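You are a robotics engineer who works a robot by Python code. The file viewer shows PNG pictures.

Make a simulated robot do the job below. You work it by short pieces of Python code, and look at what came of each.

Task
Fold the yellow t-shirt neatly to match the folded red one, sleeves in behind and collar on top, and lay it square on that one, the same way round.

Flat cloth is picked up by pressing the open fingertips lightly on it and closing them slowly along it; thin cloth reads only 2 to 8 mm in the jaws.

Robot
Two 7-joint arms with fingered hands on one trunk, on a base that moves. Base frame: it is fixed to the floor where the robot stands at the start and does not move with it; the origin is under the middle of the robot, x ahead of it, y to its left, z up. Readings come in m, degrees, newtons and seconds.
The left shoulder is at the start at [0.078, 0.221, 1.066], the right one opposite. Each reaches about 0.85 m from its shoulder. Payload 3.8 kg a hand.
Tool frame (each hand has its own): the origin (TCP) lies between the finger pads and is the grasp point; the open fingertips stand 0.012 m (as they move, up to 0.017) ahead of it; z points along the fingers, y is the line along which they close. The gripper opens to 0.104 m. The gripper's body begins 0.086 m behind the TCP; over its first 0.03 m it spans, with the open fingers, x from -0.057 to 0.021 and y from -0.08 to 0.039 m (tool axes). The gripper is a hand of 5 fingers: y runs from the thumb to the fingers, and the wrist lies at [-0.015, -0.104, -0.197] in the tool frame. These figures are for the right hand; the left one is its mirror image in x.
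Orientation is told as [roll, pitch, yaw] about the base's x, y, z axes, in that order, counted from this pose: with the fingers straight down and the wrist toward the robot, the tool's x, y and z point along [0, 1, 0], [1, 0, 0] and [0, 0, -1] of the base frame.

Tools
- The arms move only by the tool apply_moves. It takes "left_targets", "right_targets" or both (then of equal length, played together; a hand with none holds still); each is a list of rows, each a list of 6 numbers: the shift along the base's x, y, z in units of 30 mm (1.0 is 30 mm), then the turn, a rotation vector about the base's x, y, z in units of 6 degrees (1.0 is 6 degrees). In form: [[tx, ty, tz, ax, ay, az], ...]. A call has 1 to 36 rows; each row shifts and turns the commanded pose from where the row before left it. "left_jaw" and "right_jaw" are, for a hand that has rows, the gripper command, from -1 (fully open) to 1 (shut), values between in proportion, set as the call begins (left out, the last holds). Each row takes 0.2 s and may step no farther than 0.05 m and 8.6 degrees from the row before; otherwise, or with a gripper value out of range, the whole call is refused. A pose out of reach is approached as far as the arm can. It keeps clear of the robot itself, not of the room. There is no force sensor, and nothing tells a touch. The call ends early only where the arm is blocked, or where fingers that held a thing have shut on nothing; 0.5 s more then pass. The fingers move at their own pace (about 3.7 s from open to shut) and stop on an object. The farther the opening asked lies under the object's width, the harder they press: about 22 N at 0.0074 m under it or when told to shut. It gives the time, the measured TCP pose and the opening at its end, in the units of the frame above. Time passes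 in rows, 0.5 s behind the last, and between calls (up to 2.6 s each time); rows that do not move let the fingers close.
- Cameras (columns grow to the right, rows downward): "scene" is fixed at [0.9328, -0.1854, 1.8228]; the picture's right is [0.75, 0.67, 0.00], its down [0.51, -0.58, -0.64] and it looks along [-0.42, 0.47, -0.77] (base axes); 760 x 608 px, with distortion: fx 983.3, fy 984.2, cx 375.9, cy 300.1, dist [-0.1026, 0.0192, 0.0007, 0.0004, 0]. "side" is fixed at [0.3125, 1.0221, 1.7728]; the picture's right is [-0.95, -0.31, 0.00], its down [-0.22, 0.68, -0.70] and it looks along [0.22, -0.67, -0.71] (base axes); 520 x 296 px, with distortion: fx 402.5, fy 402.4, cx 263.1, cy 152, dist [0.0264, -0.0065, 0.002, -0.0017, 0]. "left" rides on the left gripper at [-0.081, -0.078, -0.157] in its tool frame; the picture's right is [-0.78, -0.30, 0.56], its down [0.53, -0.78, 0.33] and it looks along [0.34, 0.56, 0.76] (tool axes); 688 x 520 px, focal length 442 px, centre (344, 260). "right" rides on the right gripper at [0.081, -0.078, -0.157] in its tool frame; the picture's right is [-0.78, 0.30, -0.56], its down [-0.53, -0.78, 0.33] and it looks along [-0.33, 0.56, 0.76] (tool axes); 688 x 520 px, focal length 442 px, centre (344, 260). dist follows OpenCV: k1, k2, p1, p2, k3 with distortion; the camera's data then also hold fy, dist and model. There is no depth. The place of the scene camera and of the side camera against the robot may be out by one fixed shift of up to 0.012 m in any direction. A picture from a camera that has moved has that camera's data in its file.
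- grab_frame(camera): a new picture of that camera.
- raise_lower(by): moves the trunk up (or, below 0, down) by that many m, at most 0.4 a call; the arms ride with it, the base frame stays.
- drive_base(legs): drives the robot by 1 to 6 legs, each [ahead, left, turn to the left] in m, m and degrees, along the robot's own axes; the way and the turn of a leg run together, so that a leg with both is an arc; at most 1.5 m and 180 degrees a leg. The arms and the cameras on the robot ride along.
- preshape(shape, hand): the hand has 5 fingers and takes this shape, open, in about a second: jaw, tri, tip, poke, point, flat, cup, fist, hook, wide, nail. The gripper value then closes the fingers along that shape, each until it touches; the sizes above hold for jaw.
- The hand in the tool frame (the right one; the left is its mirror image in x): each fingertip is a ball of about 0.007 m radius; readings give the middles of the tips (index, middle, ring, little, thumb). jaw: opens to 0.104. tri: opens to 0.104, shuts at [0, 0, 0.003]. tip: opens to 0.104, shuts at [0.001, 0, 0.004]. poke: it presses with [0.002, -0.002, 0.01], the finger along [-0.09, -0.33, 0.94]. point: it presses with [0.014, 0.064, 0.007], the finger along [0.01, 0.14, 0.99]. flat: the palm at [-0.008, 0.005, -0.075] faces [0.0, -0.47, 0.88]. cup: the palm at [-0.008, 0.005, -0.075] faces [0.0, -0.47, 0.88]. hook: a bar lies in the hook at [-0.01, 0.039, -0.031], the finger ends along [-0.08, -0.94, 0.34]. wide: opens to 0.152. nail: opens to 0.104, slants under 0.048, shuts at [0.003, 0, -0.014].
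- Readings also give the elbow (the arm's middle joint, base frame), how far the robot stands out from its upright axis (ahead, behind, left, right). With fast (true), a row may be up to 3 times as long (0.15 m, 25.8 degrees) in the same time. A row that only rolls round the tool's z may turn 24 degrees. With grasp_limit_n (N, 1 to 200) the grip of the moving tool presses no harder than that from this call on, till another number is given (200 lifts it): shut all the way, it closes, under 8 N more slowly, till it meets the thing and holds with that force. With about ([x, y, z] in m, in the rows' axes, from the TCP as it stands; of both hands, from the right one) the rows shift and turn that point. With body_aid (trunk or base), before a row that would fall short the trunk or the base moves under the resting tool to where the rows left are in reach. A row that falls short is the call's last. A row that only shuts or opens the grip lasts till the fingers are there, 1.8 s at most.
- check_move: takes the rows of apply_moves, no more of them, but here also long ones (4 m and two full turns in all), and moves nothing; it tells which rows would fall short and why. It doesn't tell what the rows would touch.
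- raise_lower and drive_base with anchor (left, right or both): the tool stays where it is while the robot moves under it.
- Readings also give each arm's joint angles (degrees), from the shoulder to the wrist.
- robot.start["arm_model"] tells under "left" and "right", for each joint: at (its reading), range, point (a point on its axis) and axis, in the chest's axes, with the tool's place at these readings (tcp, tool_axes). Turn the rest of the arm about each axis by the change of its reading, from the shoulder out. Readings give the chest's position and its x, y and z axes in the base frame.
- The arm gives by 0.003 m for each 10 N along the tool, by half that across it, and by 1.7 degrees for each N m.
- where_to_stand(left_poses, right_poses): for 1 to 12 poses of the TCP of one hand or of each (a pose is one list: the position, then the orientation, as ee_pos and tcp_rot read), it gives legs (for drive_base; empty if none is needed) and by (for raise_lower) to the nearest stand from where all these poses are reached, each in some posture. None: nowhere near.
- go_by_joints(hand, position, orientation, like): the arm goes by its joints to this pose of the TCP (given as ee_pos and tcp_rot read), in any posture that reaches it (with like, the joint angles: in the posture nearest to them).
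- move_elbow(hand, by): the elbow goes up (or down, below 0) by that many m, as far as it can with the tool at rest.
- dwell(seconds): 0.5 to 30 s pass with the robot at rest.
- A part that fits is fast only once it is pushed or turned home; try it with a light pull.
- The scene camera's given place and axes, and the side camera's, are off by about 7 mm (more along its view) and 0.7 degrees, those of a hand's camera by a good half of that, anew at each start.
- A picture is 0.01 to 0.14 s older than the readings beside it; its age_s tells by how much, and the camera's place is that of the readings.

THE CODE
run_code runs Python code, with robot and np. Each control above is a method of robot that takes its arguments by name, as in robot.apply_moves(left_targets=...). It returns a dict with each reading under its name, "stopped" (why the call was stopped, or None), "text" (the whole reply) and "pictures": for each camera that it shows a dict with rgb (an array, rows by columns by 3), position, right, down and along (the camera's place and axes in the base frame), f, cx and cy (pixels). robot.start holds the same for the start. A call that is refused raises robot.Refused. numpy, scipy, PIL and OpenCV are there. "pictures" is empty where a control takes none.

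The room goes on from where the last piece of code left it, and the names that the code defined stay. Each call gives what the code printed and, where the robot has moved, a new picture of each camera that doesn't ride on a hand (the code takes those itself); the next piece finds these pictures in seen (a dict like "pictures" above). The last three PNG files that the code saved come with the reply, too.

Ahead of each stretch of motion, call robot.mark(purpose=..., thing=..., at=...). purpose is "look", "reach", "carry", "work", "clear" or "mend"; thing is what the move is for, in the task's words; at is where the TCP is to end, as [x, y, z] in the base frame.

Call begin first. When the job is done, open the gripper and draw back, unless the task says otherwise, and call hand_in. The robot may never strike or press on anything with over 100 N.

Request:
begin()

```text
The code runs in /workdir/runs/start0.
time: 0.0
left_ee_pos: [0.3808, 0.4842, 1.0206]
left_tcp_rot: [0.2, -0.5, 0.0]
left_width: 0.1035
left_shape: jaw
left_fingertips: [[-0.0061, 0.0579, 0.0024], [0.0103, 0.0593, 0.0045], [0.0276, 0.0604, -0.0003], [0.0432, 0.0561, -0.0189], [-0.0001, -0.0587, 0.0018]]
left_joint angles: [-29.2, 67.9, 83.1, 117.9, 87.5, -93.3, 5.8]
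left_elbow: [0.024, 0.503, 1.003]
right_ee_pos: [0.4213, 0.0799, 1.0911]
right_tcp_rot: [-0.2, 0.4, 0.5]
right_width: 0.1037
right_shape: jaw
right_fingertips: [[0.0061, 0.0578, 0.0026], [-0.0112, 0.0584, 0.004], [-0.0272, 0.0588, -0.0003], [-0.0425, 0.0572, -0.0188], [0.0001, -0.0598, 0.0021]]
right_joint angles: [134.4, 12.7, -78.7, 102.5, -93.6, 100.9, -91.6]
right_elbow: [0.326, -0.2571, 1.219]
trunk travel left (down, up): [-0.153, 0.303]
robot x, y, heading: [0.0002, -0.0001, 0.1]
stands out: [0.5, 0.32, 0.56, 0.31]
chest position: [0.0393, -0.0, 1.075]
chest axes: [[0.9711, 0.0, -0.2385], [0.0, 1.0, -0.0001], [0.2385, 0.0001, 0.9711]]
at 0 s; pictures: scene, side
```

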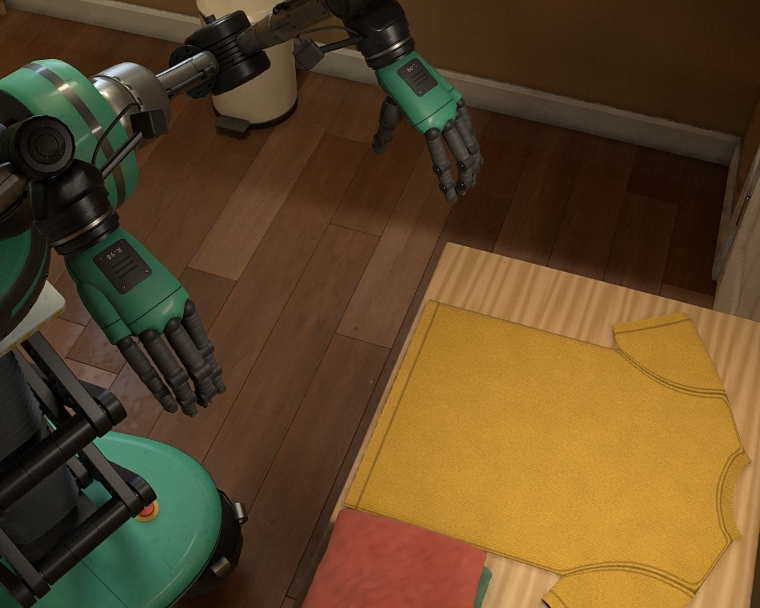

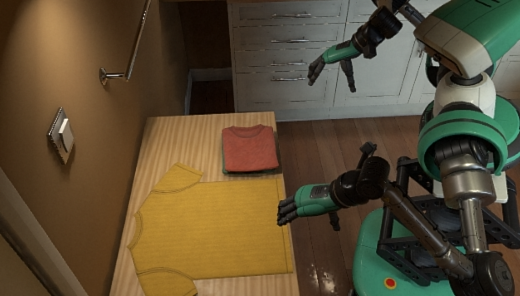

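```python
from PIL import Image
import cv2, json
print(robot.start.keys())
P={}
for c in ['scene','side','left','right']:
    r=robot.grab_frame(camera=c)
    P[c]=r['pictures'][c]
    print(c,{k:v for k,v in P[c].items() if k!='rgb'})
def save(im,name,s=1):
    im=Image.fromarray(im)
    if s!=1: im=im.resize((int(im.width*s),int(im.height*s)),Image.LANCZOS)
    im.save(name)
save(P['side']['rgb'][90:296,100:330],'a.png',4)
save(P['left']['rgb'],'l.png');save(P['right']['rgb'],'r.png')
print(robot.start['arm_model'])
```

```text
dict_keys(['stopped', 'text', 'time', 'left_ee_pos', 'left_tcp_rot', 'left_width', 'left_shape', 'left_fingertips', 'left_joint angles', 'left_elbow', 'right_ee_pos', 'right_tcp_rot', 'right_width', 'right_shape', 'right_fingertips', 'right_joint angles', 'right_elbow', 'trunk travel left (down, up)', 'robot x, y, heading', 'stands out', 'chest position', 'chest axes', 'pictures', 'arm_model'])
scene {'position': array([ 0.9328, -0.1854,  1.8228]), 'right': array([0.7464, 0.6655, 0.    ]), 'down': array([ 0.5138, -0.5762, -0.6356]), 'along': array([-0.423 ,  0.4744, -0.772 ]), 'f': 983.3, 'cx': 375.9, 'cy': 300.1, 'fy': 984.2, 'dist': array([-0.1026,  0.0192,  0.0007,  0.0004,  0.    ]), 'model': 'radial', 'age_s': 0.023}
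side {'position': array([0.3125, 1.0221, 1.7728]), 'right': array([-0.95  , -0.3124,  0.    ]), 'down': array([-0.2227,  0.6772, -0.7013]), 'along': array([ 0.2191, -0.6662, -0.7129]), 'f': 402.5, 'cx': 263.1, 'cy': 152.0, 'fy': 402.4, 'dist': array([ 0.0264, -0.0065,  0.002 , -0.0017,  0.    ]), 'model': 'radial', 'age_s': 0.019}
left {'position': array([0.302 , 0.4017, 1.1766]), 'right': array([-0.2891, -0.7732, -0.5643]), 'down': array([-0.7748,  0.5352, -0.3365]), 'along': array([ 0.5623,  0.34  , -0.7538]), 'f': 442.4, 'cx': 344.0, 'cy': 260.0, 'age_s': 0.022}
right {'position': array([0.3436, 0.1601, 1.2477]), 'right': array([ 0.3065, -0.7723,  0.5564]), 'down': array([-0.7737, -0.5426, -0.3269]), 'along': array([ 0.5545, -0.3303, -0.7639]), 'f': 442.4, 'cx': 344.0, 'cy': 260.0, 'age_s': 0.038}
{'left': {'at': [-29.21, 67.94, 83.09, 117.86, 87.52, -93.35, 5.83], 'range': [[-66.0, 170.0], [-23.0, 147.0], [-147.0, 147.0], [2.0, 144.0], [-164.0, 164.0], [-115.0, 115.0], [-172.0, 172.0]], 'point': [[0.0397, 0.1519, 0.0002], [0.0397, 0.2209, 0.0002], [0.0236, 0.3021, -0.0285], [0.0026, 0.5026, -0.0734], [0.0658, 0.5211, 0.0134], [0.1941, 0.498, 0.1944], [0.237, 0.4982, 0.16]], 'axis': [[0.0, -1.0, -0.0001], [0.8729, 0.0001, -0.4878], [0.1832, -0.9268, 0.3277], [0.8122, -0.0451, -0.5816], [-0.5753, 0.1036, -0.8114], [-0.0616, -0.9946, -0.0834], [-0.7807, -0.0041, 0.6249]], 'slides': [False, False, False, False, False, False, False], 'tcp': [0.3441, 0.484, 0.0291], 'tool_axes': [[-0.0019, 1.0, 0.0041], [0.9689, 0.0008, 0.2474], [0.2474, 0.0045, -0.9689]]}, 'right': {'at': [134.45, 12.72, -78.68, 102.54, -93.61, 100.87, -91.59], 'range': [[-66.0, 170.0], [-23.0, 147.0], [-147.0, 147.0], [2.0, 144.0], [-164.0, 164.0], [-115.0, 115.0], [-172.0, 172.0]], 'point': [[0.0397, -0.1522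, 0.0002], [0.0397, -0.2213, 0.0002], [0.1007, -0.2406, 0.06], [0.2435, -0.2573, 0.2083], [0.2496, -0.1545, 0.2442], [0.2195, 0.0644, 0.2746], [0.2619, 0.0645, 0.2396]], 'axis': [[0.0, -1.0, -0.0001], [0.7004, 0.0001, -0.7137], [0.6962, -0.2203, 0.6832], [-0.7176, -0.1916, 0.6696], [-0.1349, 0.9815, 0.1362], [-0.6367, 0.0195, -0.7709], [0.771, 0.0021, -0.6368]], 'slides': [False, False, False, False, False, False, False], 'tcp': [0.3668, 0.0796, 0.1069], 'tool_axes': [[-0.0069, 1.0, -0.005], [0.9726, 0.0079, 0.2325], [0.2326, -0.0033, -0.9726]]}}
at 0 s; pictures: a.png, l.png, r.png
```

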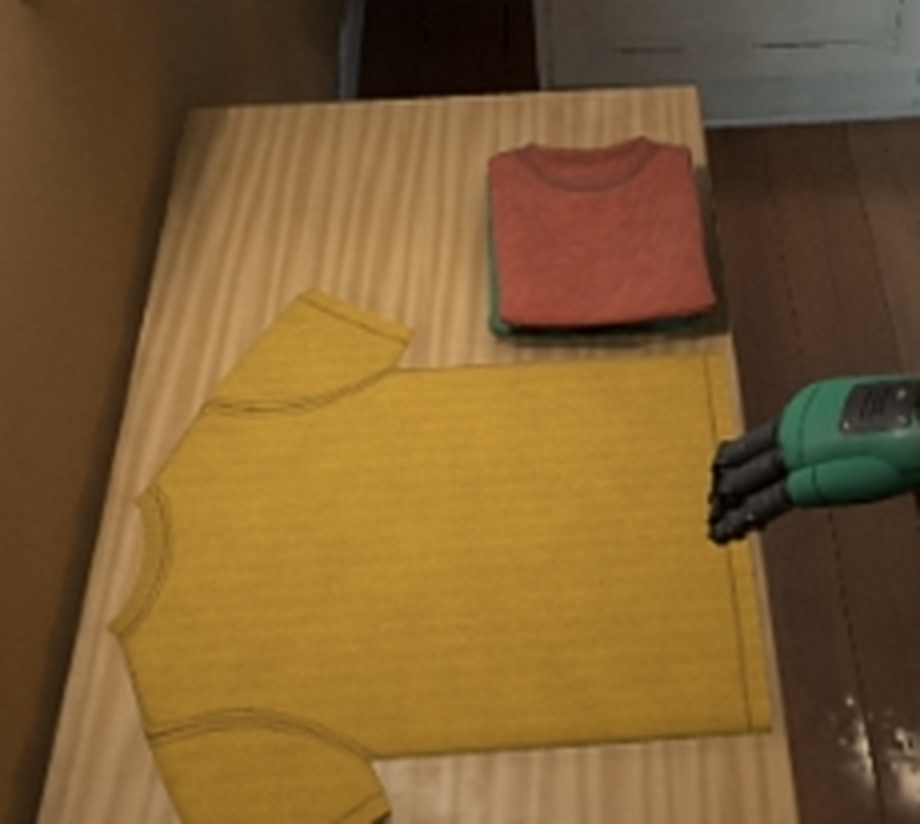

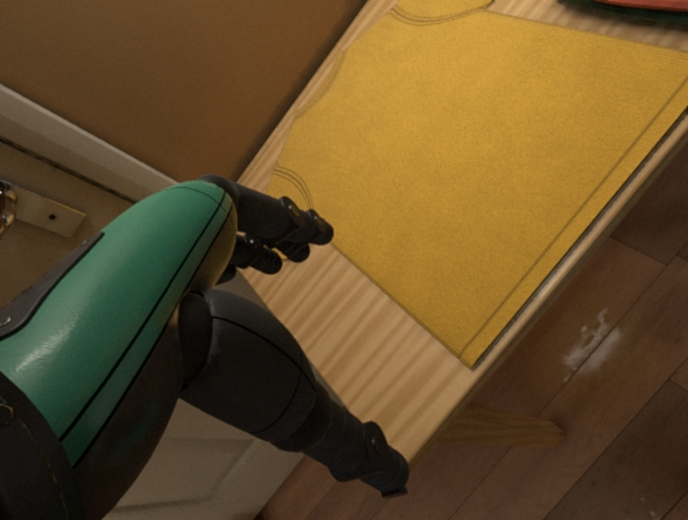

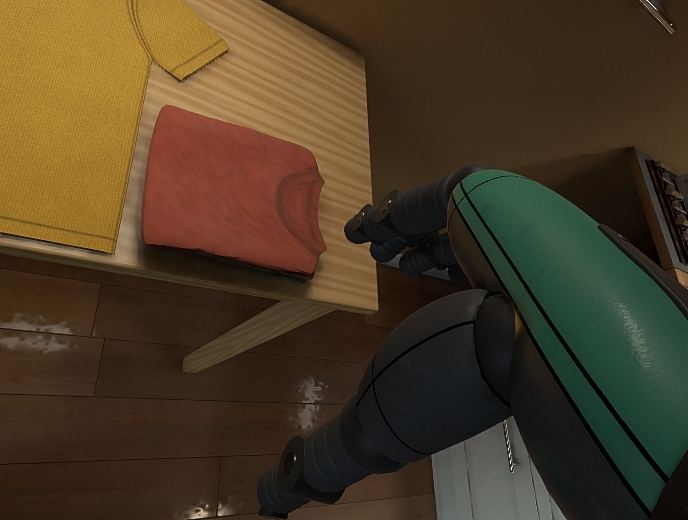

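```python
def crop(c,x0,y0,x1,y1,s,name,PP=None,grid=True):
    PP=PP or P
    im=Image.fromarray(PP[c]['rgb'][y0:y1,x0:x1]).resize(((x1-x0)*s,(y1-y0)*s),Image.BICUBIC)
    a=np.array(im).copy()
    if grid:
        st=20 if (x1-x0)<260 else 50
        for x in range((x0//st+1)*st,x1,st):
            X=int((x-x0+.5)*s); cv2.line(a,(X,0),(X,8),(255,255,255),1); cv2.putText(a,str(x),(X-12,20),0,.4,(255,255,255),1)
        for y in range((y0//st+1)*st,y1,st):
            Y=int((y-y0+.5)*s); cv2.line(a,(0,Y),(8,Y),(255,255,255),1); cv2.putText(a,str(y),(10,Y+4),0,.4,(255,255,255),1)
    Image.fromarray(a).save(name)
crop('scene',520,290,760,608,4,'a.png')
crop('right',120,0,400,330,4,'b.png')
crop('left',240,0,688,400,2,'c.png')
```

```text
at 0 s; pictures: a.png, b.png, c.png
```

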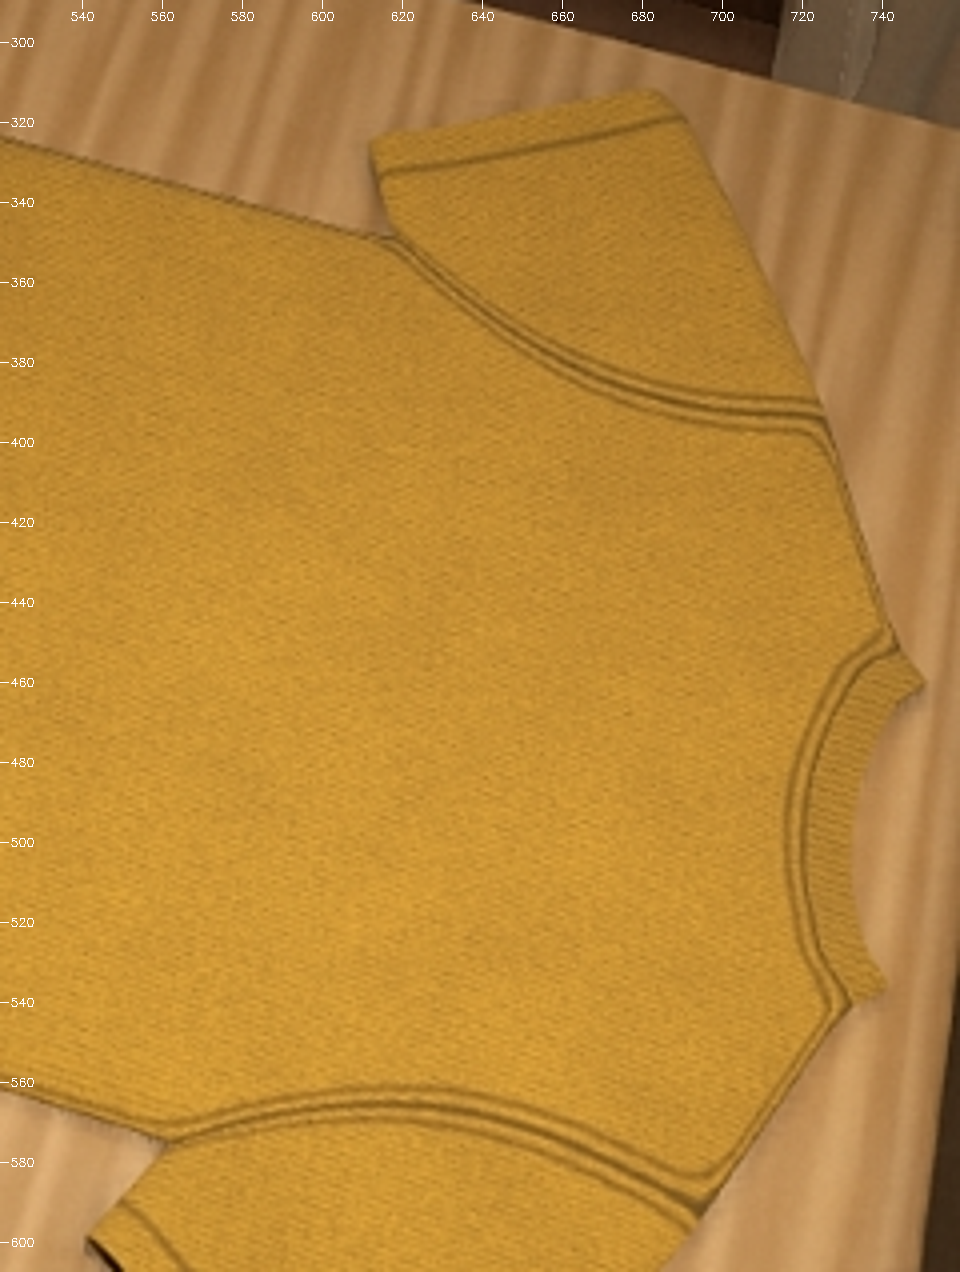

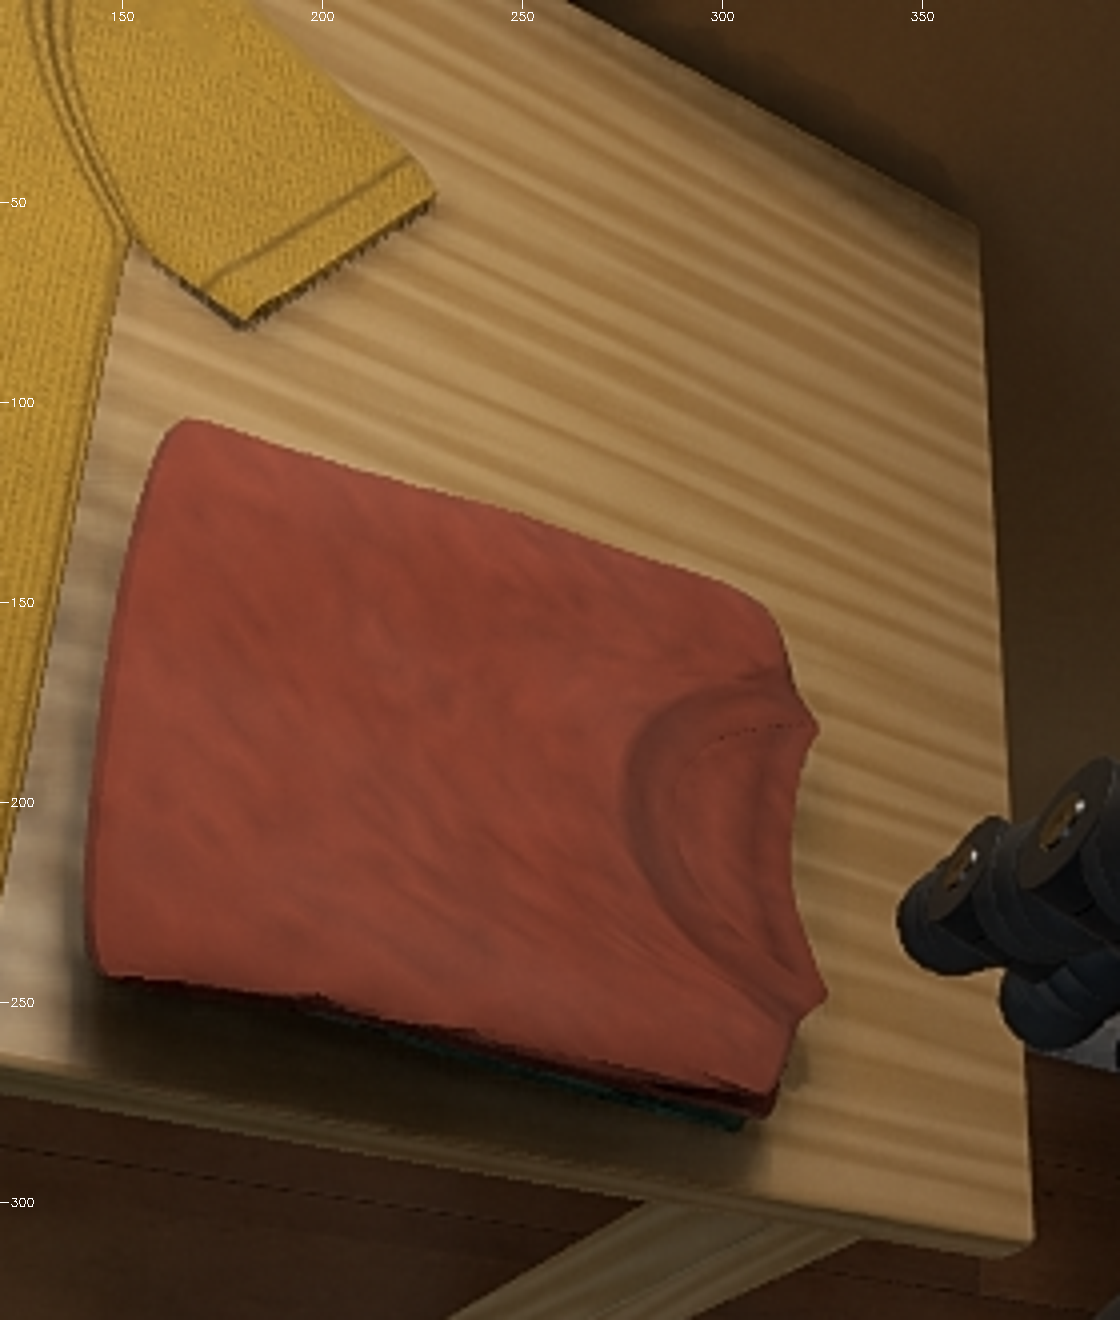

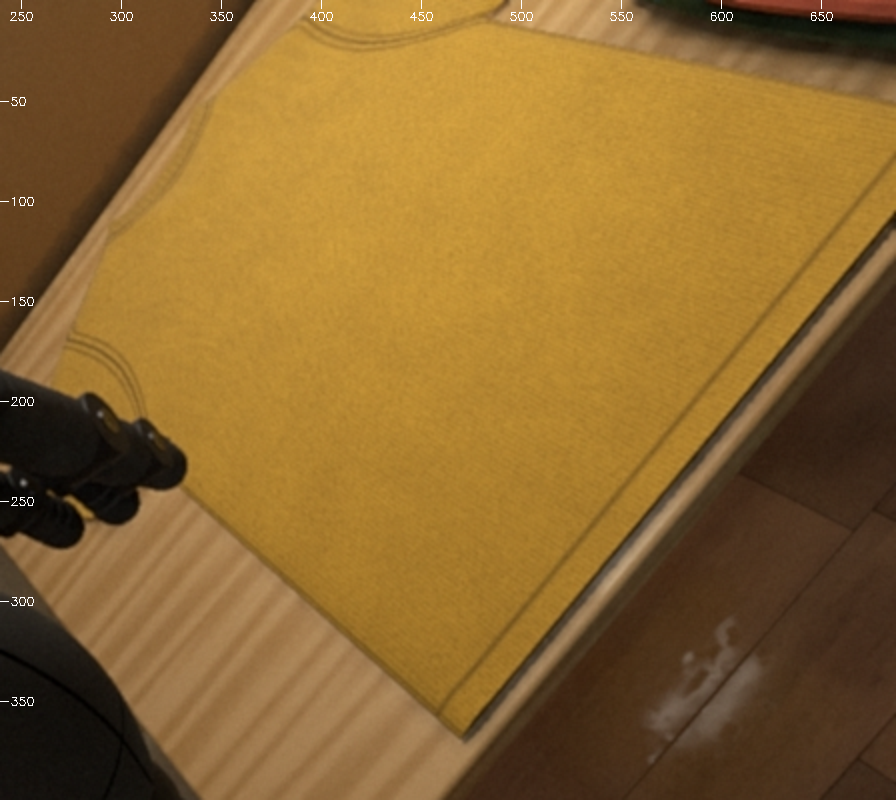

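```python
def ray(p,uv):
    K=np.array([[p['f'],0,p['cx']],[0,p.get('fy',p['f']),p['cy']],[0,0,1.]])
    d=np.array(p.get('dist',np.zeros(5)),float)
    n=cv2.undistortPoints(np.array([[uv]],float),K,d)[0,0]
    v=n[0]*np.array(p['right'])+n[1]*np.array(p['down'])+np.array(p['along'])
    return np.array(p['position']),v/np.linalg.norm(v)
def onz(p,uv,z):
    o,v=ray(p,uv); return o+v*(z-o[2])/v[2]
def proj(p,X):
    X=np.atleast_2d(X)-np.array(p['position'])
    c=np.stack([X@p['right'],X@p['down'],X@p['along']],1)
    K=np.array([[p['f'],0,p['cx']],[0,p.get('fy',p['f']),p['cy']],[0,0,1.]])
    d=np.array(p.get('dist',np.zeros(5)),float)
    return cv2.projectPoints(c.reshape(-1,1,3),np.zeros(3),np.zeros(3),K,d)[0][:,0]
def tri(obs):
    A=np.zeros((3,3));b=np.zeros(3);R=[]
    for p,uv in obs:
        o,v=ray(p,uv);M=np.eye(3)-np.outer(v,v);A+=M;b+=M@o;R.append((o,M))
    X=np.linalg.solve(A,b)
    return X.round(4),[round(float(np.linalg.norm(M@(X-o))),4) for o,M in R]
S,D,L,R=P['scene'],P['side'],P['left'],P['right']
sd=lambda x,y:(100+x/4-.5,90+y/4-.5)
pts={
'hemL':[(S,(429,299)),(D,sd(771,732)),(L,(471,367))],
'hemR':[(S,(344,505)),(D,sd(723,353)),(R,(113,253))],
'pitR':[(S,(561,574.5)),(D,sd(396,369)),(L,(486,10)),(R,(152,59.5))],
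'pitL':[(S,(618,348)),(D,sd(374,757))],
'slvR_low':[(S,(541.5,598.5)),(D,sd(414,331)),(R,(180,79.5))],
'slvR_up':[(D,sd(310,288)),(R,(228.5,48))],
'shR':[(S,(696,591)),(D,sd(203,406)),(L,(391,10))],
'shL':[(S,(726,393.5)),(D,sd(149,742)),(L,(275,167))],
'colL':[(S,(751,460.5)),(D,sd(108,628))],
'colR':[(S,(741,537)),(D,sd(135,498))],
'tabNL':[(S,(448,242))],
'tabNR':[(D,sd(695,86)),(R,(377.5,310))],
'tabFR':[(D,sd(190,108)),(R,(364,56))],
'redcolN':[(D,sd(643,137)),(R,(326,248))],
'redcolF':[(D,sd(531,143)),(R,(324,181))],
'redNL':[(S,(343,510)),(D,sd(714,300)),(R,(144,242))],
'redFL':[(S,(486,551)),(D,sd(503,320)),(R,(165,105))],
}
for k,o in pts.items():
    if len(o)>1: print(k,*tri(o))
```

```text
hemL [0.4119 0.5006 0.784 ] [0.0052, 0.0093, 0.0052]
hemR [0.5312 0.1952 0.7781] [0.0094, 0.0073, 0.0054]
pitR [0.7756 0.2933 0.7814] [0.0083, 0.0058, 0.0055, 0.0101]
pitL [0.6515 0.6009 0.7845] [0.007, 0.007]
slvR_low [0.776  0.2555 0.7803] [0.0081, 0.0084, 0.0086]
slvR_up [0.8692 0.2389 0.7873] [0.006, 0.006]
shR [0.9053 0.3735 0.7864] [0.0057, 0.0071, 0.0018]
shL [0.7993 0.6316 0.7863] [0.0046, 0.009, 0.006]
colL [0.8704 0.5676 0.7806] [0.0061, 0.0061]
colR [0.9108 0.4661 0.7827] [0.0069, 0.0069]
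tabNR [ 0.6439 -0.1148  0.7884] [0.0032, 0.0032]
tabFR [1.0814 0.0658 0.7858] [0.0066, 0.0066]
redcolN [0.6572 0.0018 0.8187] [0.0026, 0.0026]
redcolF [0.7485 0.0409 0.8173] [0.004, 0.004]
redNL [0.5458 0.1759 0.8134] [0.0116, 0.0092, 0.0079]
redFL [0.701  0.2449 0.8112] [0.009, 0.0076, 0.0059]
at 0 s; pictures: none, as the robot has not moved
```

```python
from scipy.optimize import least_squares
from scipy.spatial.transform import Rotation as Rot
def adj(p,d):
    q=dict(p);Rm=Rot.from_rotvec(d[3:6]).as_matrix()
    q['position']=np.array(p['position'])+d[:3]
    for k in('right','down','along'): q[k]=Rm@np.array(p[k])
    return q
cams=[S,D,L,R]
idx=lambda p:[i for i,c in enumerate(cams) if c is p][0]
keys=[k for k in pts if len(pts[k])>1 and k not in('redNL','redFL')]
X0=np.array([tri(pts[k])[0] for k in keys])
def res(x):
    d=x[:24].reshape(4,6);zt=x[24];X=x[25:].reshape(-1,3);r=[]
    C=[adj(c,dd) for c,dd in zip(cams,d)]
    for k,Xk in zip(keys,X):
        for p,uv in pts[k]: r+=list((proj(C[idx(p)],Xk)[0]-uv)/(0.7 if p is D else 1.0))
        if k.startswith('tab'): r.append((Xk[2]-zt)/.002)
        elif not k.startswith('red'): r.append((Xk[2]-zt-.004)/.0015)
    for i in range(4):
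        r+=list(d[i,:3]/(.007 if i<2 else .0035));r+=list(d[i,3:]/np.radians(.5 if i<2 else .35))
    return np.array(r)
sol=least_squares(res,np.r_[np.zeros(24),.78,X0.ravel()])
d=sol.x[:24].reshape(4,6);print(d[:,:3].round(4),np.degrees(d[:,3:]).round(2),sol.x[24],sol.cost)
print('sd z',np.sqrt(np.linalg.inv(sol.jac.T@sol.jac)[24,24]))
for k,X in zip(keys,sol.x[25:].reshape(-1,3)): print(k,X.round(4))
DS,DD,DL,DR=d
C=[adj(c,dd) for c,dd in zip(cams,d)]
XX=dict(zip(keys,sol.x[25:].reshape(-1,3)))
a=XX['tabFR']-XX['tabNR'];print(np.degrees(np.arctan2(a[1],a[0])))
a=XX['pitR']+XX['pitL']+XX['shR']+XX['shL']-2*XX['hemL']-2*XX['hemR'];print(np.degrees(np.arctan2(a[1],a[0])))
a=XX['hemL']-XX['hemR'];print(np.degrees(np.arctan2(a[1],a[0])))
```

```text
[[-0.0035  0.0001  0.0019]
 [ 0.0045 -0.0011 -0.0019]
 [-0.0055  0.0019 -0.0001]
 [ 0.0053 -0.0016  0.0001]] [[-0.22  0.04  0.09]
 [ 0.2   0.01  0.18]
 [-0.25  0.4   0.34]
 [-0.04 -0.33 -0.47]] 0.7747348631561747 12.495538969608994
sd z 0.004973978986777086
hemL [0.409  0.5011 0.7787]
hemR [0.5347 0.1935 0.7782]
pitR [0.7779 0.2926 0.7778]
pitL [0.651  0.6021 0.7797]
slvR_low [0.7787 0.2542 0.7792]
slvR_up [0.883  0.236  0.7788]
shR [0.9053 0.3763 0.7787]
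shL [0.7976 0.635  0.7794]
colL [0.8698 0.5691 0.7781]
colR [0.911  0.4682 0.7787]
tabNR [ 0.6568 -0.1263  0.7743]
tabFR [1.1002 0.0585 0.7754]
redcolN [ 0.6709 -0.0064  0.8061]
redcolF [0.7624 0.0343 0.8067]
22.619090967337755
22.553084944685526
112.21662192781413
at 0 s; pictures: none, as the robot has not moved
```

```python
TH=np.radians(22.5);U=np.array([np.cos(TH),np.sin(TH),0]);V=np.array([-np.sin(TH),np.cos(TH),0]);Z=np.array([0,0,1.])
W=lambda u,v,z:u*U+v*V+z*Z
T=lambda X:np.array([np.dot(X,U),np.dot(X,V),X[2]])
for k,X in XX.items(): print(k,T(X).round(4))
def top(p,z,u0=.5,u1=1.1,v0=-.42,v1=.48,s=1200,name=None,grid=True):
    us=np.arange(u1,u0,-1/s);vs=np.arange(v1,v0,-1/s)
    vv,uu=np.meshgrid(vs,us)
    X=uu[...,None]*U+vv[...,None]*V+z*Z
    Xr=X.reshape(-1,3)-np.array(p['position'])
    c=np.stack([Xr@p['right'],Xr@p['down'],Xr@p['along']],1)
    x=c[:,0]/c[:,2];y=c[:,1]/c[:,2];r2=x*x+y*y
    k1,k2,p1,p2,k3=p.get('dist',np.zeros(5))
    f=1+k1*r2+k2*r2*r2
    xd=x*f+2*p1*x*y+p2*(r2+2*x*x);yd=y*f+p1*(r2+2*y*y)+2*p2*x*y
    mx=(xd*p['f']+p['cx']);my=(yd*p.get('fy',p['f'])+p['cy']);mx[c[:,2]<.01]=-9
    a=cv2.remap(p['rgb'],mx.reshape(uu.shape).astype('f4'),my.reshape(uu.shape).astype('f4'),cv2.INTER_CUBIC)
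    if grid:
        g=a.copy()
        for u in np.arange(np.ceil(u0*20)/20,u1,.05):
            Y=int(round((u1-u)*s));cv2.line(g,(0,Y),(a.shape[1],Y),(255,255,255),1);cv2.putText(a,'%.2f'%u,(2,Y-2),0,.4,(255,255,255),1);cv2.putText(g,'%.2f'%u,(2,Y-2),0,.4,(255,255,255),1)
        for v in np.arange(np.ceil(v0*20)/20,v1,.05):
            Xx=int(round((v1-v)*s));cv2.line(g,(Xx,0),(Xx,a.shape[0]),(255,255,255),1);cv2.putText(a,'%.2f'%v,(Xx+2,12),0,.4,(255,255,255),1);cv2.putText(g,'%.2f'%v,(Xx+2,12),0,.4,(255,255,255),1)
        a=cv2.addWeighted(a,.75,g,.25,0)
    if name: Image.fromarray(a).save(name)
    return a
top(C[0],.779,name='a.png');top(C[1],.779,name='b.png');top(C[3],.806,u0=.5,u1=.9,v0=-.4,v1=0.05,s=2000,name='c.png');
```

```text
hemL [0.5696 0.3064 0.7787]
hemR [ 0.568  -0.0259  0.7782]
pitR [ 0.8307 -0.0273  0.7778]
pitL [0.8319 0.3071 0.7797]
slvR_low [ 0.8167 -0.0632  0.7792]
slvR_up [ 0.9061 -0.1199  0.7788]
shR [0.9804 0.0012 0.7787]
shL [0.9799 0.2814 0.7794]
colL [1.0214 0.1929 0.7781]
colR [1.0208 0.084  0.7787]
tabNR [ 0.5584 -0.368   0.7743]
tabFR [ 1.0388 -0.367   0.7754]
redcolN [ 0.6173 -0.2627  0.8061]
redcolF [ 0.7175 -0.2601  0.8067]
at 0 s; pictures: a.png, b.png, c.png
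```

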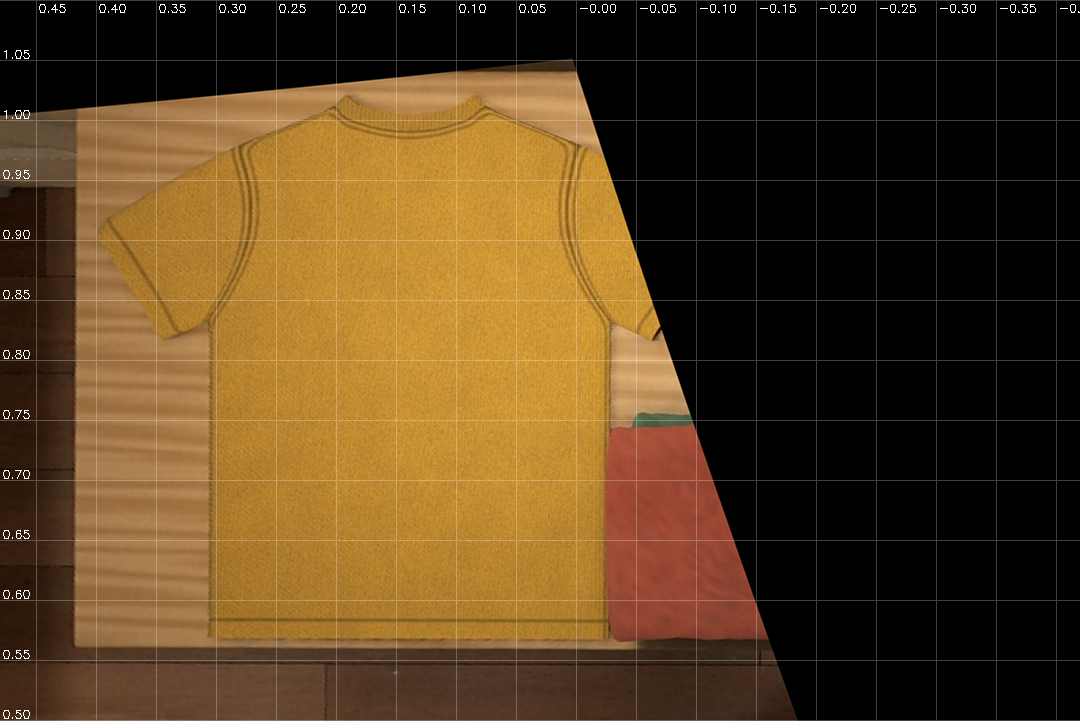

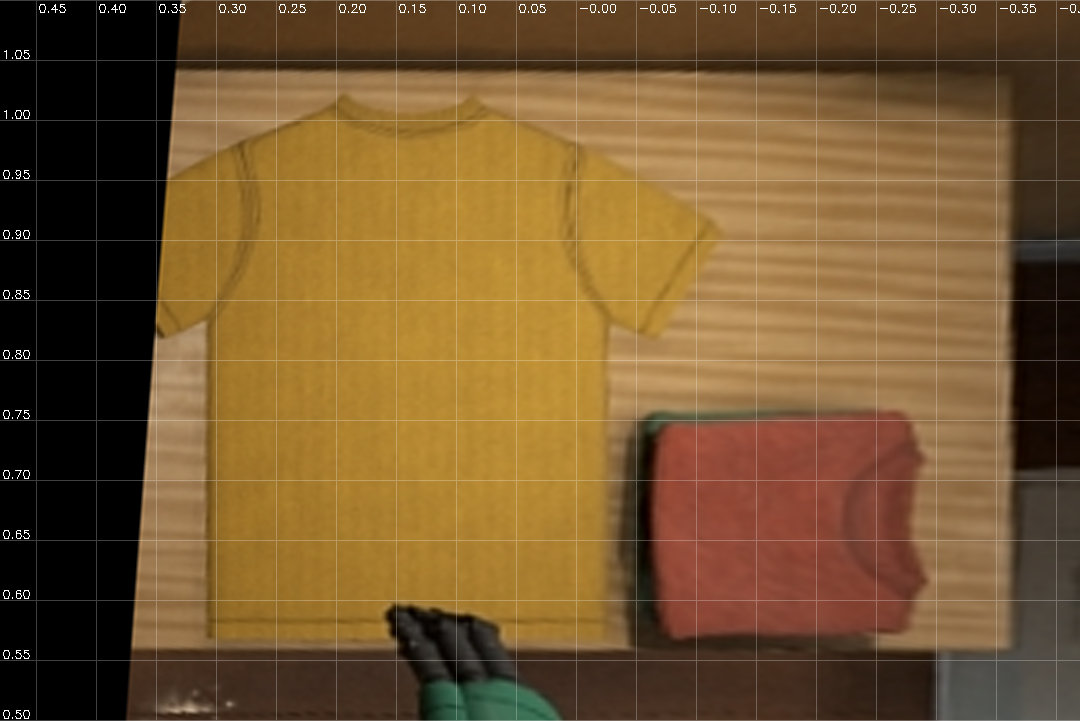

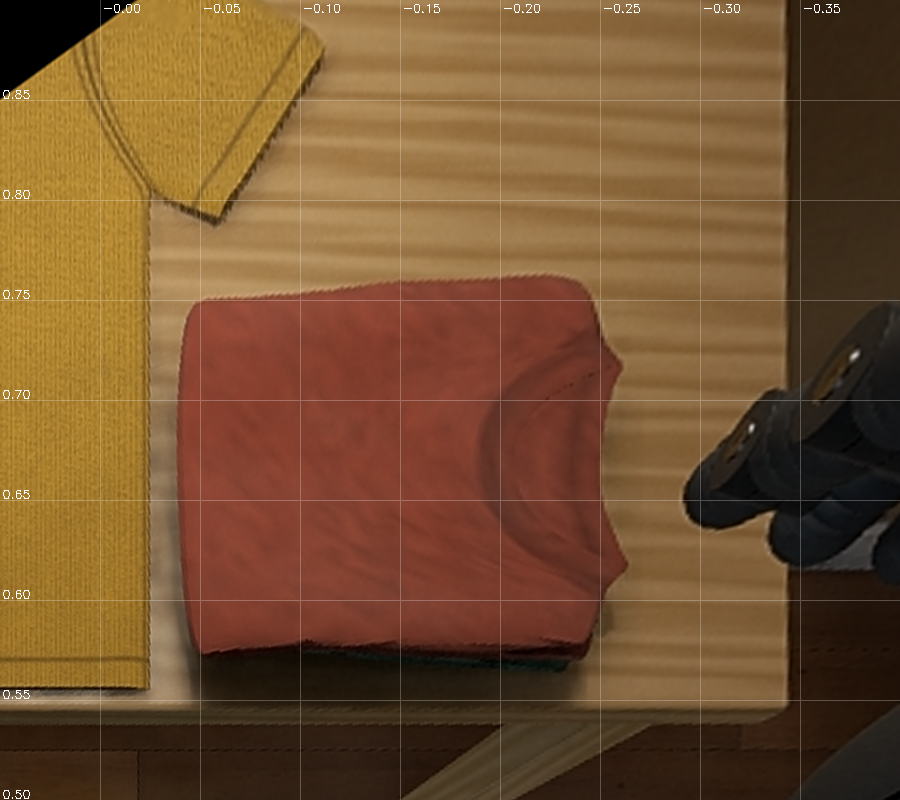

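```python
crop('side',260,0,520,296,4,'a.png')
crop('scene',0,280,380,608,3,'b.png')
crop('side',0,0,260,296,4,'c.png')
for nm,p,uv in [('legR foot',C[3],(187,371)),('legL foot',C[2],(562,437)),('wallL floor',C[0],(560,128)),('wallL floor2',C[0],(400,90)),('corner',C[0],(728,168)),('back wall floor',C[0],(715,278)),('cab',C[1],(280,120)),('cab2',C[1],(420,115)),('backwall',C[1],(186,115))]:
    print(nm,T(onz(p,uv,0)).round(3))
```

```text
legR foot [ 0.577 -0.321  0.   ]
legL foot [0.587 0.378 0.   ]
wallL floor [0.571 1.644 0.   ]
wallL floor2 [ 0.092  1.654 -0.   ]
corner [1.043 1.639 0.   ]
back wall floor [ 1.056  1.224 -0.   ]
cab [ 0.427 -1.194  0.   ]
cab2 [-0.52  -1.177  0.   ]
backwall [ 1.055 -1.291  0.   ]
at 0 s; pictures: a.png, b.png, c.png
```

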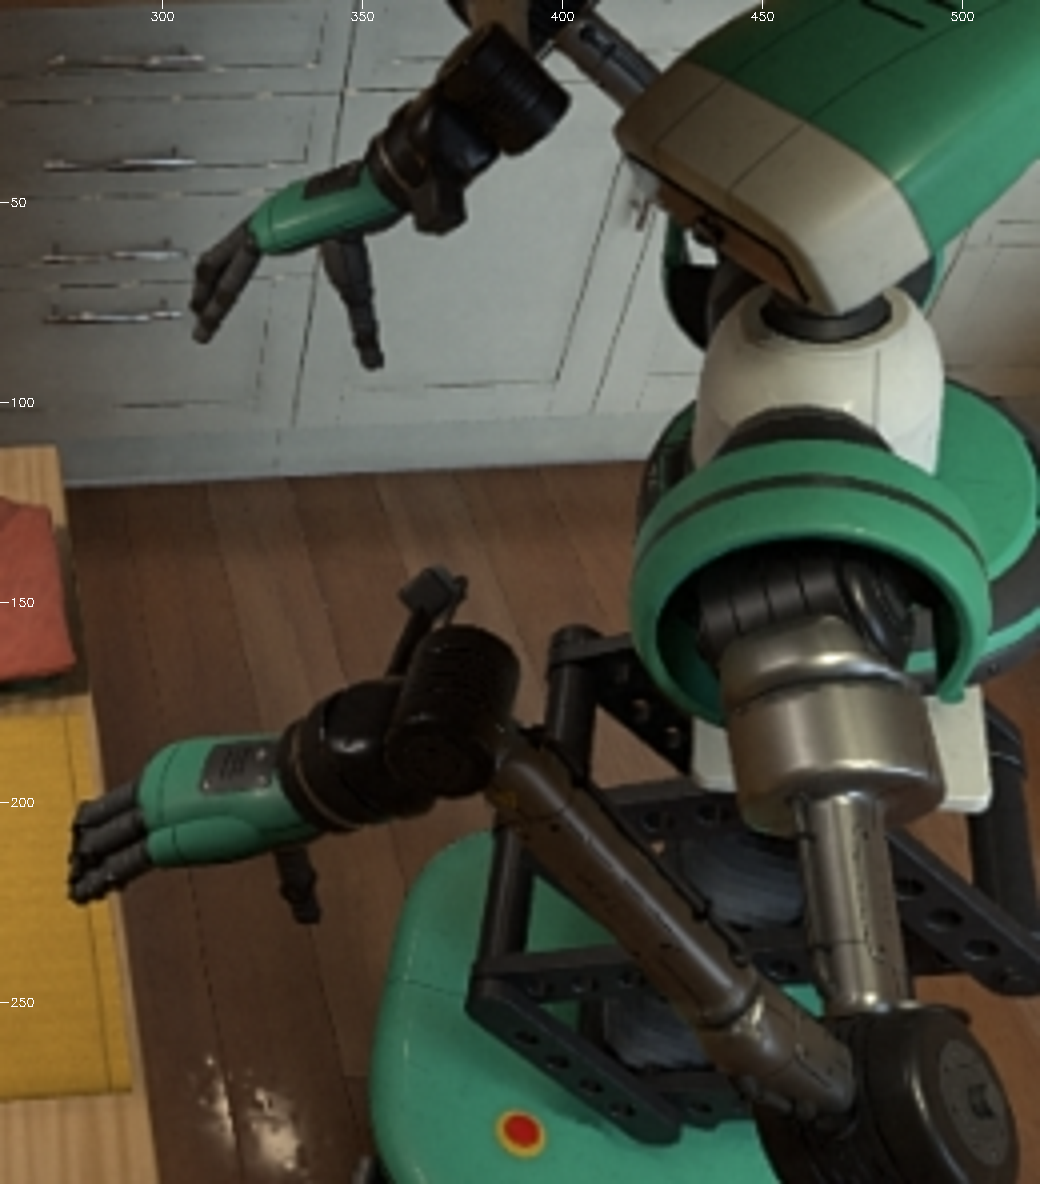

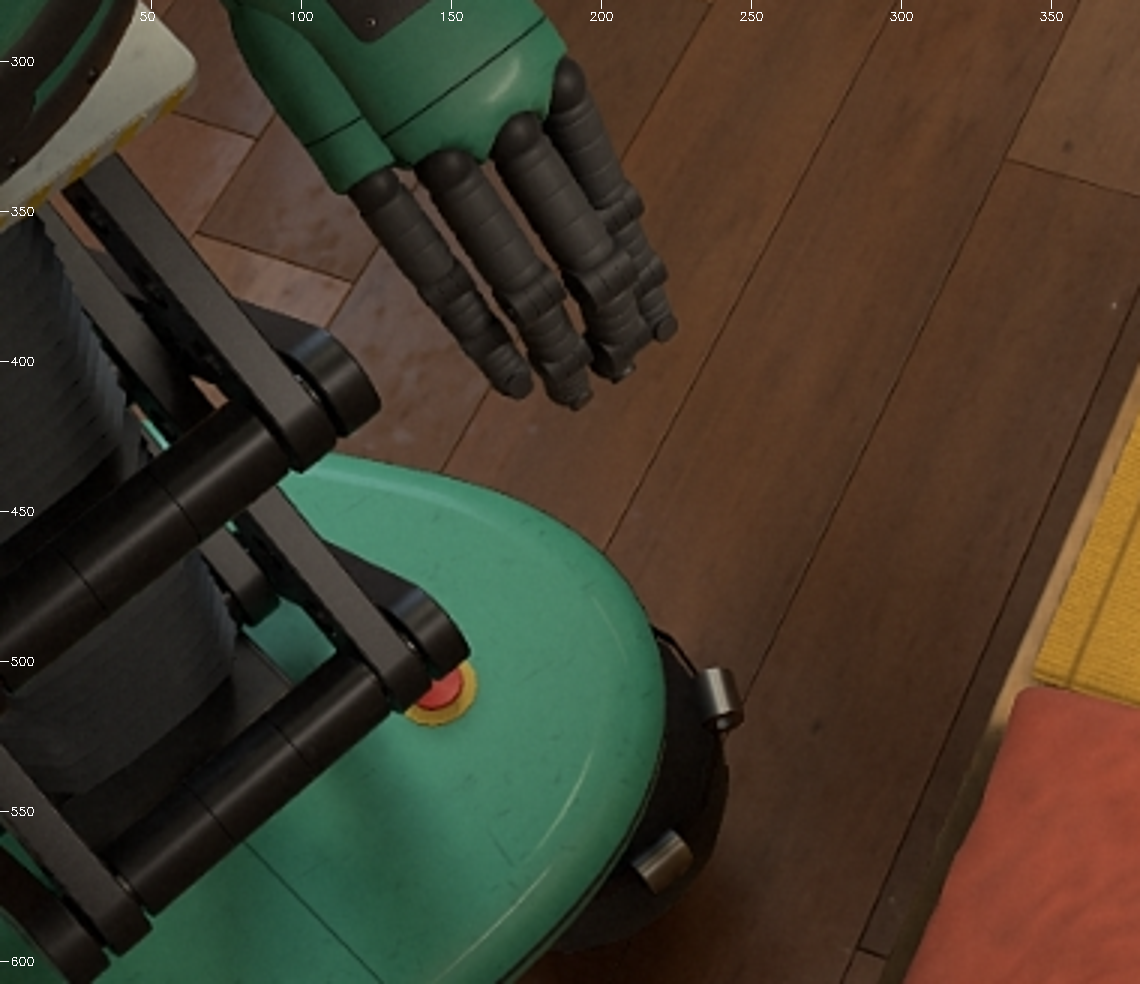

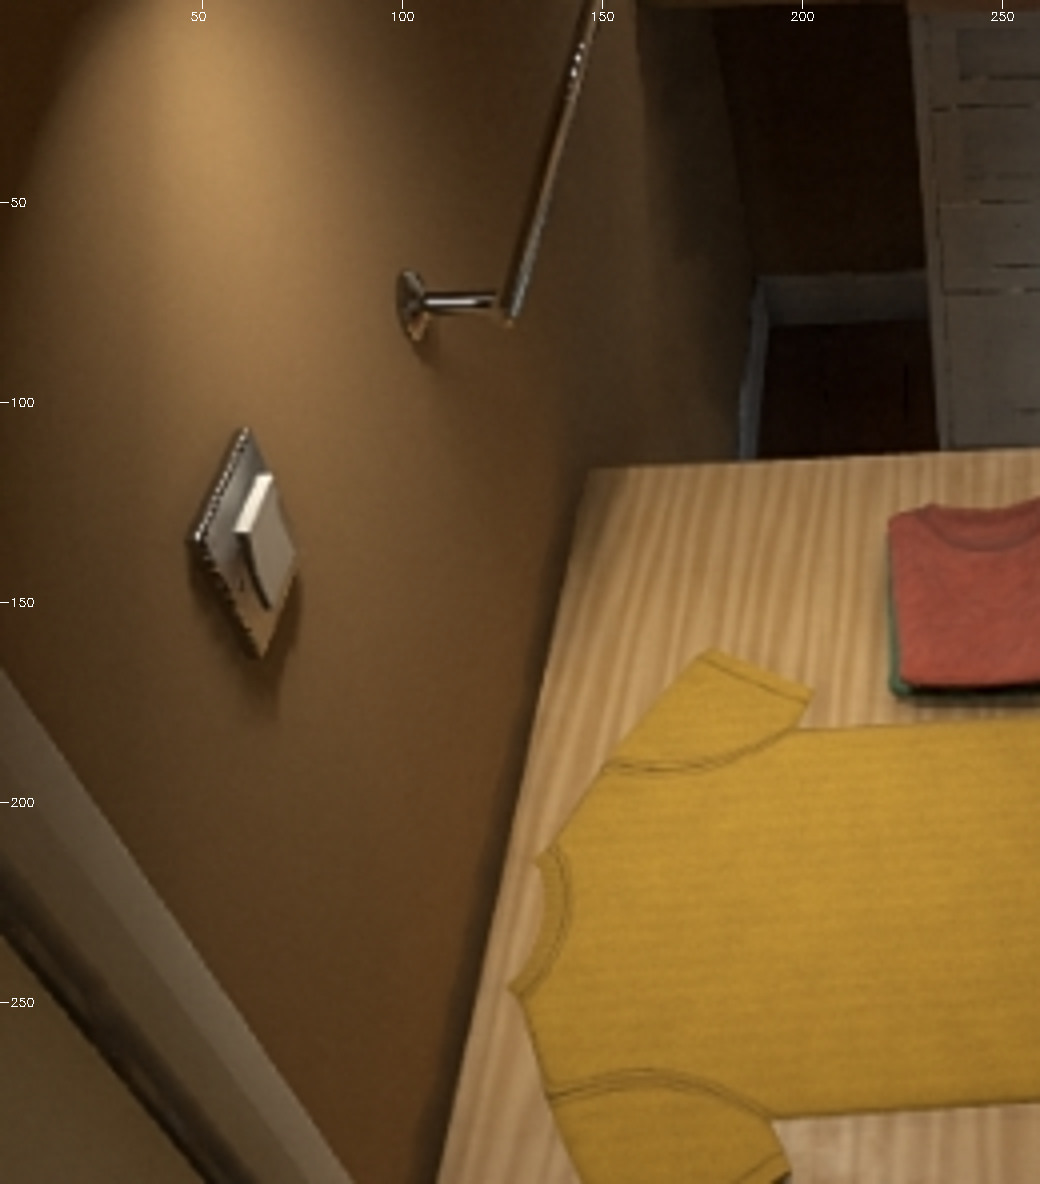

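```python
print('scissor low',tri([(C[0],(143,492)),(C[1],(379,246))]),'estop',tri([(C[0],(147,510)),(C[1],(389.5,282))]))
AM=robot.start['arm_model']
R0=np.array([[0,1,0],[1,0,0],[0,0,-1.]]).T
def rpy2R(r): return Rot.from_euler('xyz',r,degrees=True).as_matrix()@R0
def R2rpy(Rm): return Rot.from_matrix(Rm@R0.T).as_euler('xyz',degrees=True)
def toolR(yaw,tilt=0,side=0):
    # yaw in table frame; tilt>0: the fingers point toward tool +y (wrist lower), side: about tool y
    Rm=Rot.from_euler('z',yaw+22.5,degrees=True).as_matrix()@R0
    return Rm@Rot.from_euler('x',-tilt,degrees=True).as_matrix()@Rot.from_euler('y',side,degrees=True).as_matrix()
def rod(a,t):
    K=np.array([[0,-a[2],a[1]],[a[2],0,-a[0]],[-a[1],a[0],0]]);return np.eye(3)+np.sin(t)*K+(1-np.cos(t))*K@K
def fk(h,q):
    m=AM[h];Rm=np.eye(3);t=np.zeros(3);J=[]
    for i in range(7):
        a=np.array(m['axis'][i]);a=a/np.linalg.norm(a);p=np.array(m['point'][i])
        J.append(Rm@p+t)
        Ri=rod(a,np.radians(q[i]-m['at'][i]));t=Rm@(p-Ri@p)+t;Rm=Rm@Ri
    return Rm@np.array(m['tcp'])+t,Rm@np.array(m['tool_axes']).T,np.array(J)
CH0=(np.array(robot.start['chest position']),np.array(robot.start['chest axes']).T)
def chest(u,v,hd=0,dz=0):
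    Rz=Rot.from_euler('z',22.5+hd,degrees=True).as_matrix()
    return W(u,v,dz)+Rz@CH0[0],Rz@CH0[1]
def ik(h,ch,pos,Rt,q0):
    rg=np.array(AM[h]['range']);pc=ch[1].T@(pos-ch[0]);Rc=ch[1].T@Rt
    def f(q):
        p,Rm,J=fk(h,q);return np.r_[(p-pc)*1000,Rot.from_matrix(Rm@Rc.T).as_rotvec()*200,(q-q0)*.01]
    s=least_squares(f,np.clip(q0,rg[:,0]+2.1,rg[:,1]-2.1),bounds=(rg[:,0]+2,rg[:,1]-2))
    J=fk(h,s.x)[2]@ch[1].T+ch[0]
    return s.x,np.linalg.norm(s.fun[:6]),J
def o(u,v,z,yaw,tilt=0,side=0): return list(W(u,v,z))+list(R2rpy(toolR(yaw,tilt,side)))
z=.79
LP=[o(.89,.37,z,-90),o(.89,.09,z,-90,-25),o(.6,-.01,z,-90),o(.6,.11,z,-90),o(.98,.21,z,0),o(.6,.21,z,0)]
RP=[o(.6,.29,z,90),o(.6,.17,z,90),o(.89,-.09,z,90),o(.89,.19,z,90,-25),o(.98,.07,z,0),o(.6,.07,z,0)]
print(robot.where_to_stand(left_poses=LP,right_poses=RP))
for ur in(.22,.26,.30):
  ch=chest(ur,.14)
  for h,PP in(('left',LP),('right',RP)):
    q=np.array(AM[h]['at'])
    for p in PP:
        q,e,J=ik(h,ch,np.array(p[:3]),rpy2R(p[3:]),q);print(ur,h,T(np.array(p[:3])).round(2),q.round(0),round(e,1),'elb',T(J[3]).round(2))
```

```text
scissor low (array([0.1589, 0.1191, 0.4432]), [0.0013, 0.0013]) estop (array([0.0797, 0.1421, 0.2492]), [0.0025, 0.0025])
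{'stopped': None, 'text': 'legs: None\nby: None', 'legs': None, 'by': None, 'pictures': {}}
0.22 left [0.89 0.37 0.79] [-64. 145.  48.  55. 160. -60. -96.] 31.9 elb [0.55 0.51 1.1 ]
0.22 left [0.89 0.09 0.79] [-64. 145.  67.  93. 105. -36. -38.] 155.4 elb [0.55 0.51 1.11]
0.22 left [ 0.6  -0.01  0.79] [-64. 145.  64. 124.  84. -20.   2.] 86.3 elb [0.55 0.51 1.11]
0.22 left [0.6  0.11 0.79] [-64. 143.  64. 121.  97. -32. -13.] 0.0 elb [0.55 0.51 1.11]
0.22 left [0.98 0.21 0.79] [-64. 145.  60.  85.  60. -33.  73.] 94.9 elb [0.55 0.51 1.1 ]
0.22 left [0.6  0.21 0.79] [-58. 143.  57. 142.  46. -78. 115.] 5.8 elb [0.54 0.51 1.13]
0.22 right [0.6  0.29 0.79] [ 120.   11. -117.  108.  -90.   25. -170.] 10.1 elb [ 0.58 -0.11  1.13]
0.22 right [0.6  0.17 0.79] [ 141.   19. -141.  126.  -90.    5. -170.] 19.3 elb [ 0.54 -0.16  1.22]
0.22 right [ 0.89 -0.09  0.79] [  95.   16. -145.    4. -162.  -89. -109.] 52.9 elb [ 0.58 -0.15  1.  ]
0.22 right [0.89 0.19 0.79] [ 120.    3. -145.   61. -162.  -31. -102.] 126.4 elb [ 0.59 -0.08  1.12]
0.22 right [0.98 0.07 0.79] [ 106.    7. -117.   43.  -95.   45. -134.] 0.0 elb [ 0.59 -0.09  1.07]
0.22 right [0.6  0.07 0.79] [  96.   45. -101.  142. -142.   91.  -80.] 5.8 elb [ 0.52 -0.27  1.03]
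0.26 left [0.89 0.37 0.79] [-64. 145.  47.  56. 160. -64. -95.] 6.0 elb [0.59 0.51 1.1 ]
0.26 left [0.89 0.09 0.79] [-64. 145.  67.  96. 103. -38. -34.] 136.7 elb [0.59 0.51 1.11]
0.26 left [ 0.6  -0.01  0.79] [-64. 145.  64. 129.  75. -21.  12.] 83.2 elb [0.59 0.51 1.11]
0.26 left [0.6  0.11 0.79] [-62. 143.  62. 129.  87. -31.  -1.] 0.0 elb [0.58 0.52 1.11]
0.26 left [0.98 0.21 0.79] [-64. 145.  61.  88.  59. -38.  74.] 70.9 elb [0.59 0.51 1.11]
0.26 left [0.6  0.21 0.79] [-64. 145.  63. 142.  51. -84. 113.] 29.3 elb [0.59 0.51 1.11]
0.26 right [0.6  0.29 0.79] [ 101.   17. -101.  113. -103.   44. -170.] 0.0 elb [ 0.63 -0.14  1.05]
0.26 right [0.6  0.17 0.79] [ 140.   21. -138.  130.  -90.    8. -170.] 6.6 elb [ 0.58 -0.17  1.21]
0.26 right [ 0.89 -0.09  0.79] [ 128.   49. -145.  101. -127.    3. -170.] 137.6 elb [ 0.54 -0.29  1.13]
0.26 right [0.89 0.19 0.79] [ 128.    1. -136.   85.  -90.   29. -170.] 110.4 elb [ 0.61 -0.06  1.17]
0.26 right [0.98 0.07 0.79] [ 122.    6. -143.   63.  -82.   34. -118.] 0.0 elb [ 0.62 -0.09  1.14]
0.26 right [0.6  0.07 0.79] [  58.   36.  -72.  142. -159.  113.  -99.] 28.2 elb [ 0.52 -0.23  0.89]
0.3 left [0.89 0.37 0.79] [-64. 136.  55.  69. 149. -62. -89.] 0.0 elb [0.6  0.55 1.1 ]
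0.3 left [0.89 0.09 0.79] [-64. 145.  68. 100. 102. -41. -30.] 119.6 elb [0.63 0.51 1.11]
0.3 left [ 0.6  -0.01  0.79] [-64. 145.  64. 134.  67. -22.  22.] 83.0 elb [0.63 0.51 1.11]
0.3 left [0.6  0.11 0.79] [-59. 144.  59. 136.  76. -29.  13.] 0.0 elb [0.62 0.51 1.12]
0.3 left [0.98 0.21 0.79] [-64. 145.  61.  92.  58. -43.  77.] 49.3 elb [0.63 0.51 1.11]
0.3 left [0.6  0.21 0.79] [-64. 145.  65. 142.  58. -83. 111.] 55.7 elb [0.63 0.51 1.11]
0.3 right [0.6  0.29 0.79] [ 103.   16. -103.  119. -110.   43. -159.] 0.0 elb [ 0.67 -0.13  1.06]
0.3 right [0.6  0.17 0.79] [ 113.   40. -114.  136. -105.   36. -170.] 0.0 elb [ 0.62 -0.25  1.09]
0.3 right [ 0.89 -0.09  0.79] [ 130.   52. -145.  109. -126.    9. -170.] 133.1 elb [ 0.56 -0.3   1.13]
0.3 right [0.89 0.19 0.79] [ 128.    3. -132.   90.  -90.   34. -170.] 96.8 elb [ 0.65 -0.08  1.17]
0.3 right [0.98 0.07 0.79] [ 125.   13. -138.   77.  -99.   38. -105.] 0.0 elb [ 0.66 -0.13  1.15]
0.3 right [0.6  0.07 0.79] [  84.   30.  -96.  142. -141.  113.  -74.] 47.0 elb [ 0.63 -0.2   0.97]
at 0 s; pictures: scene, side
```

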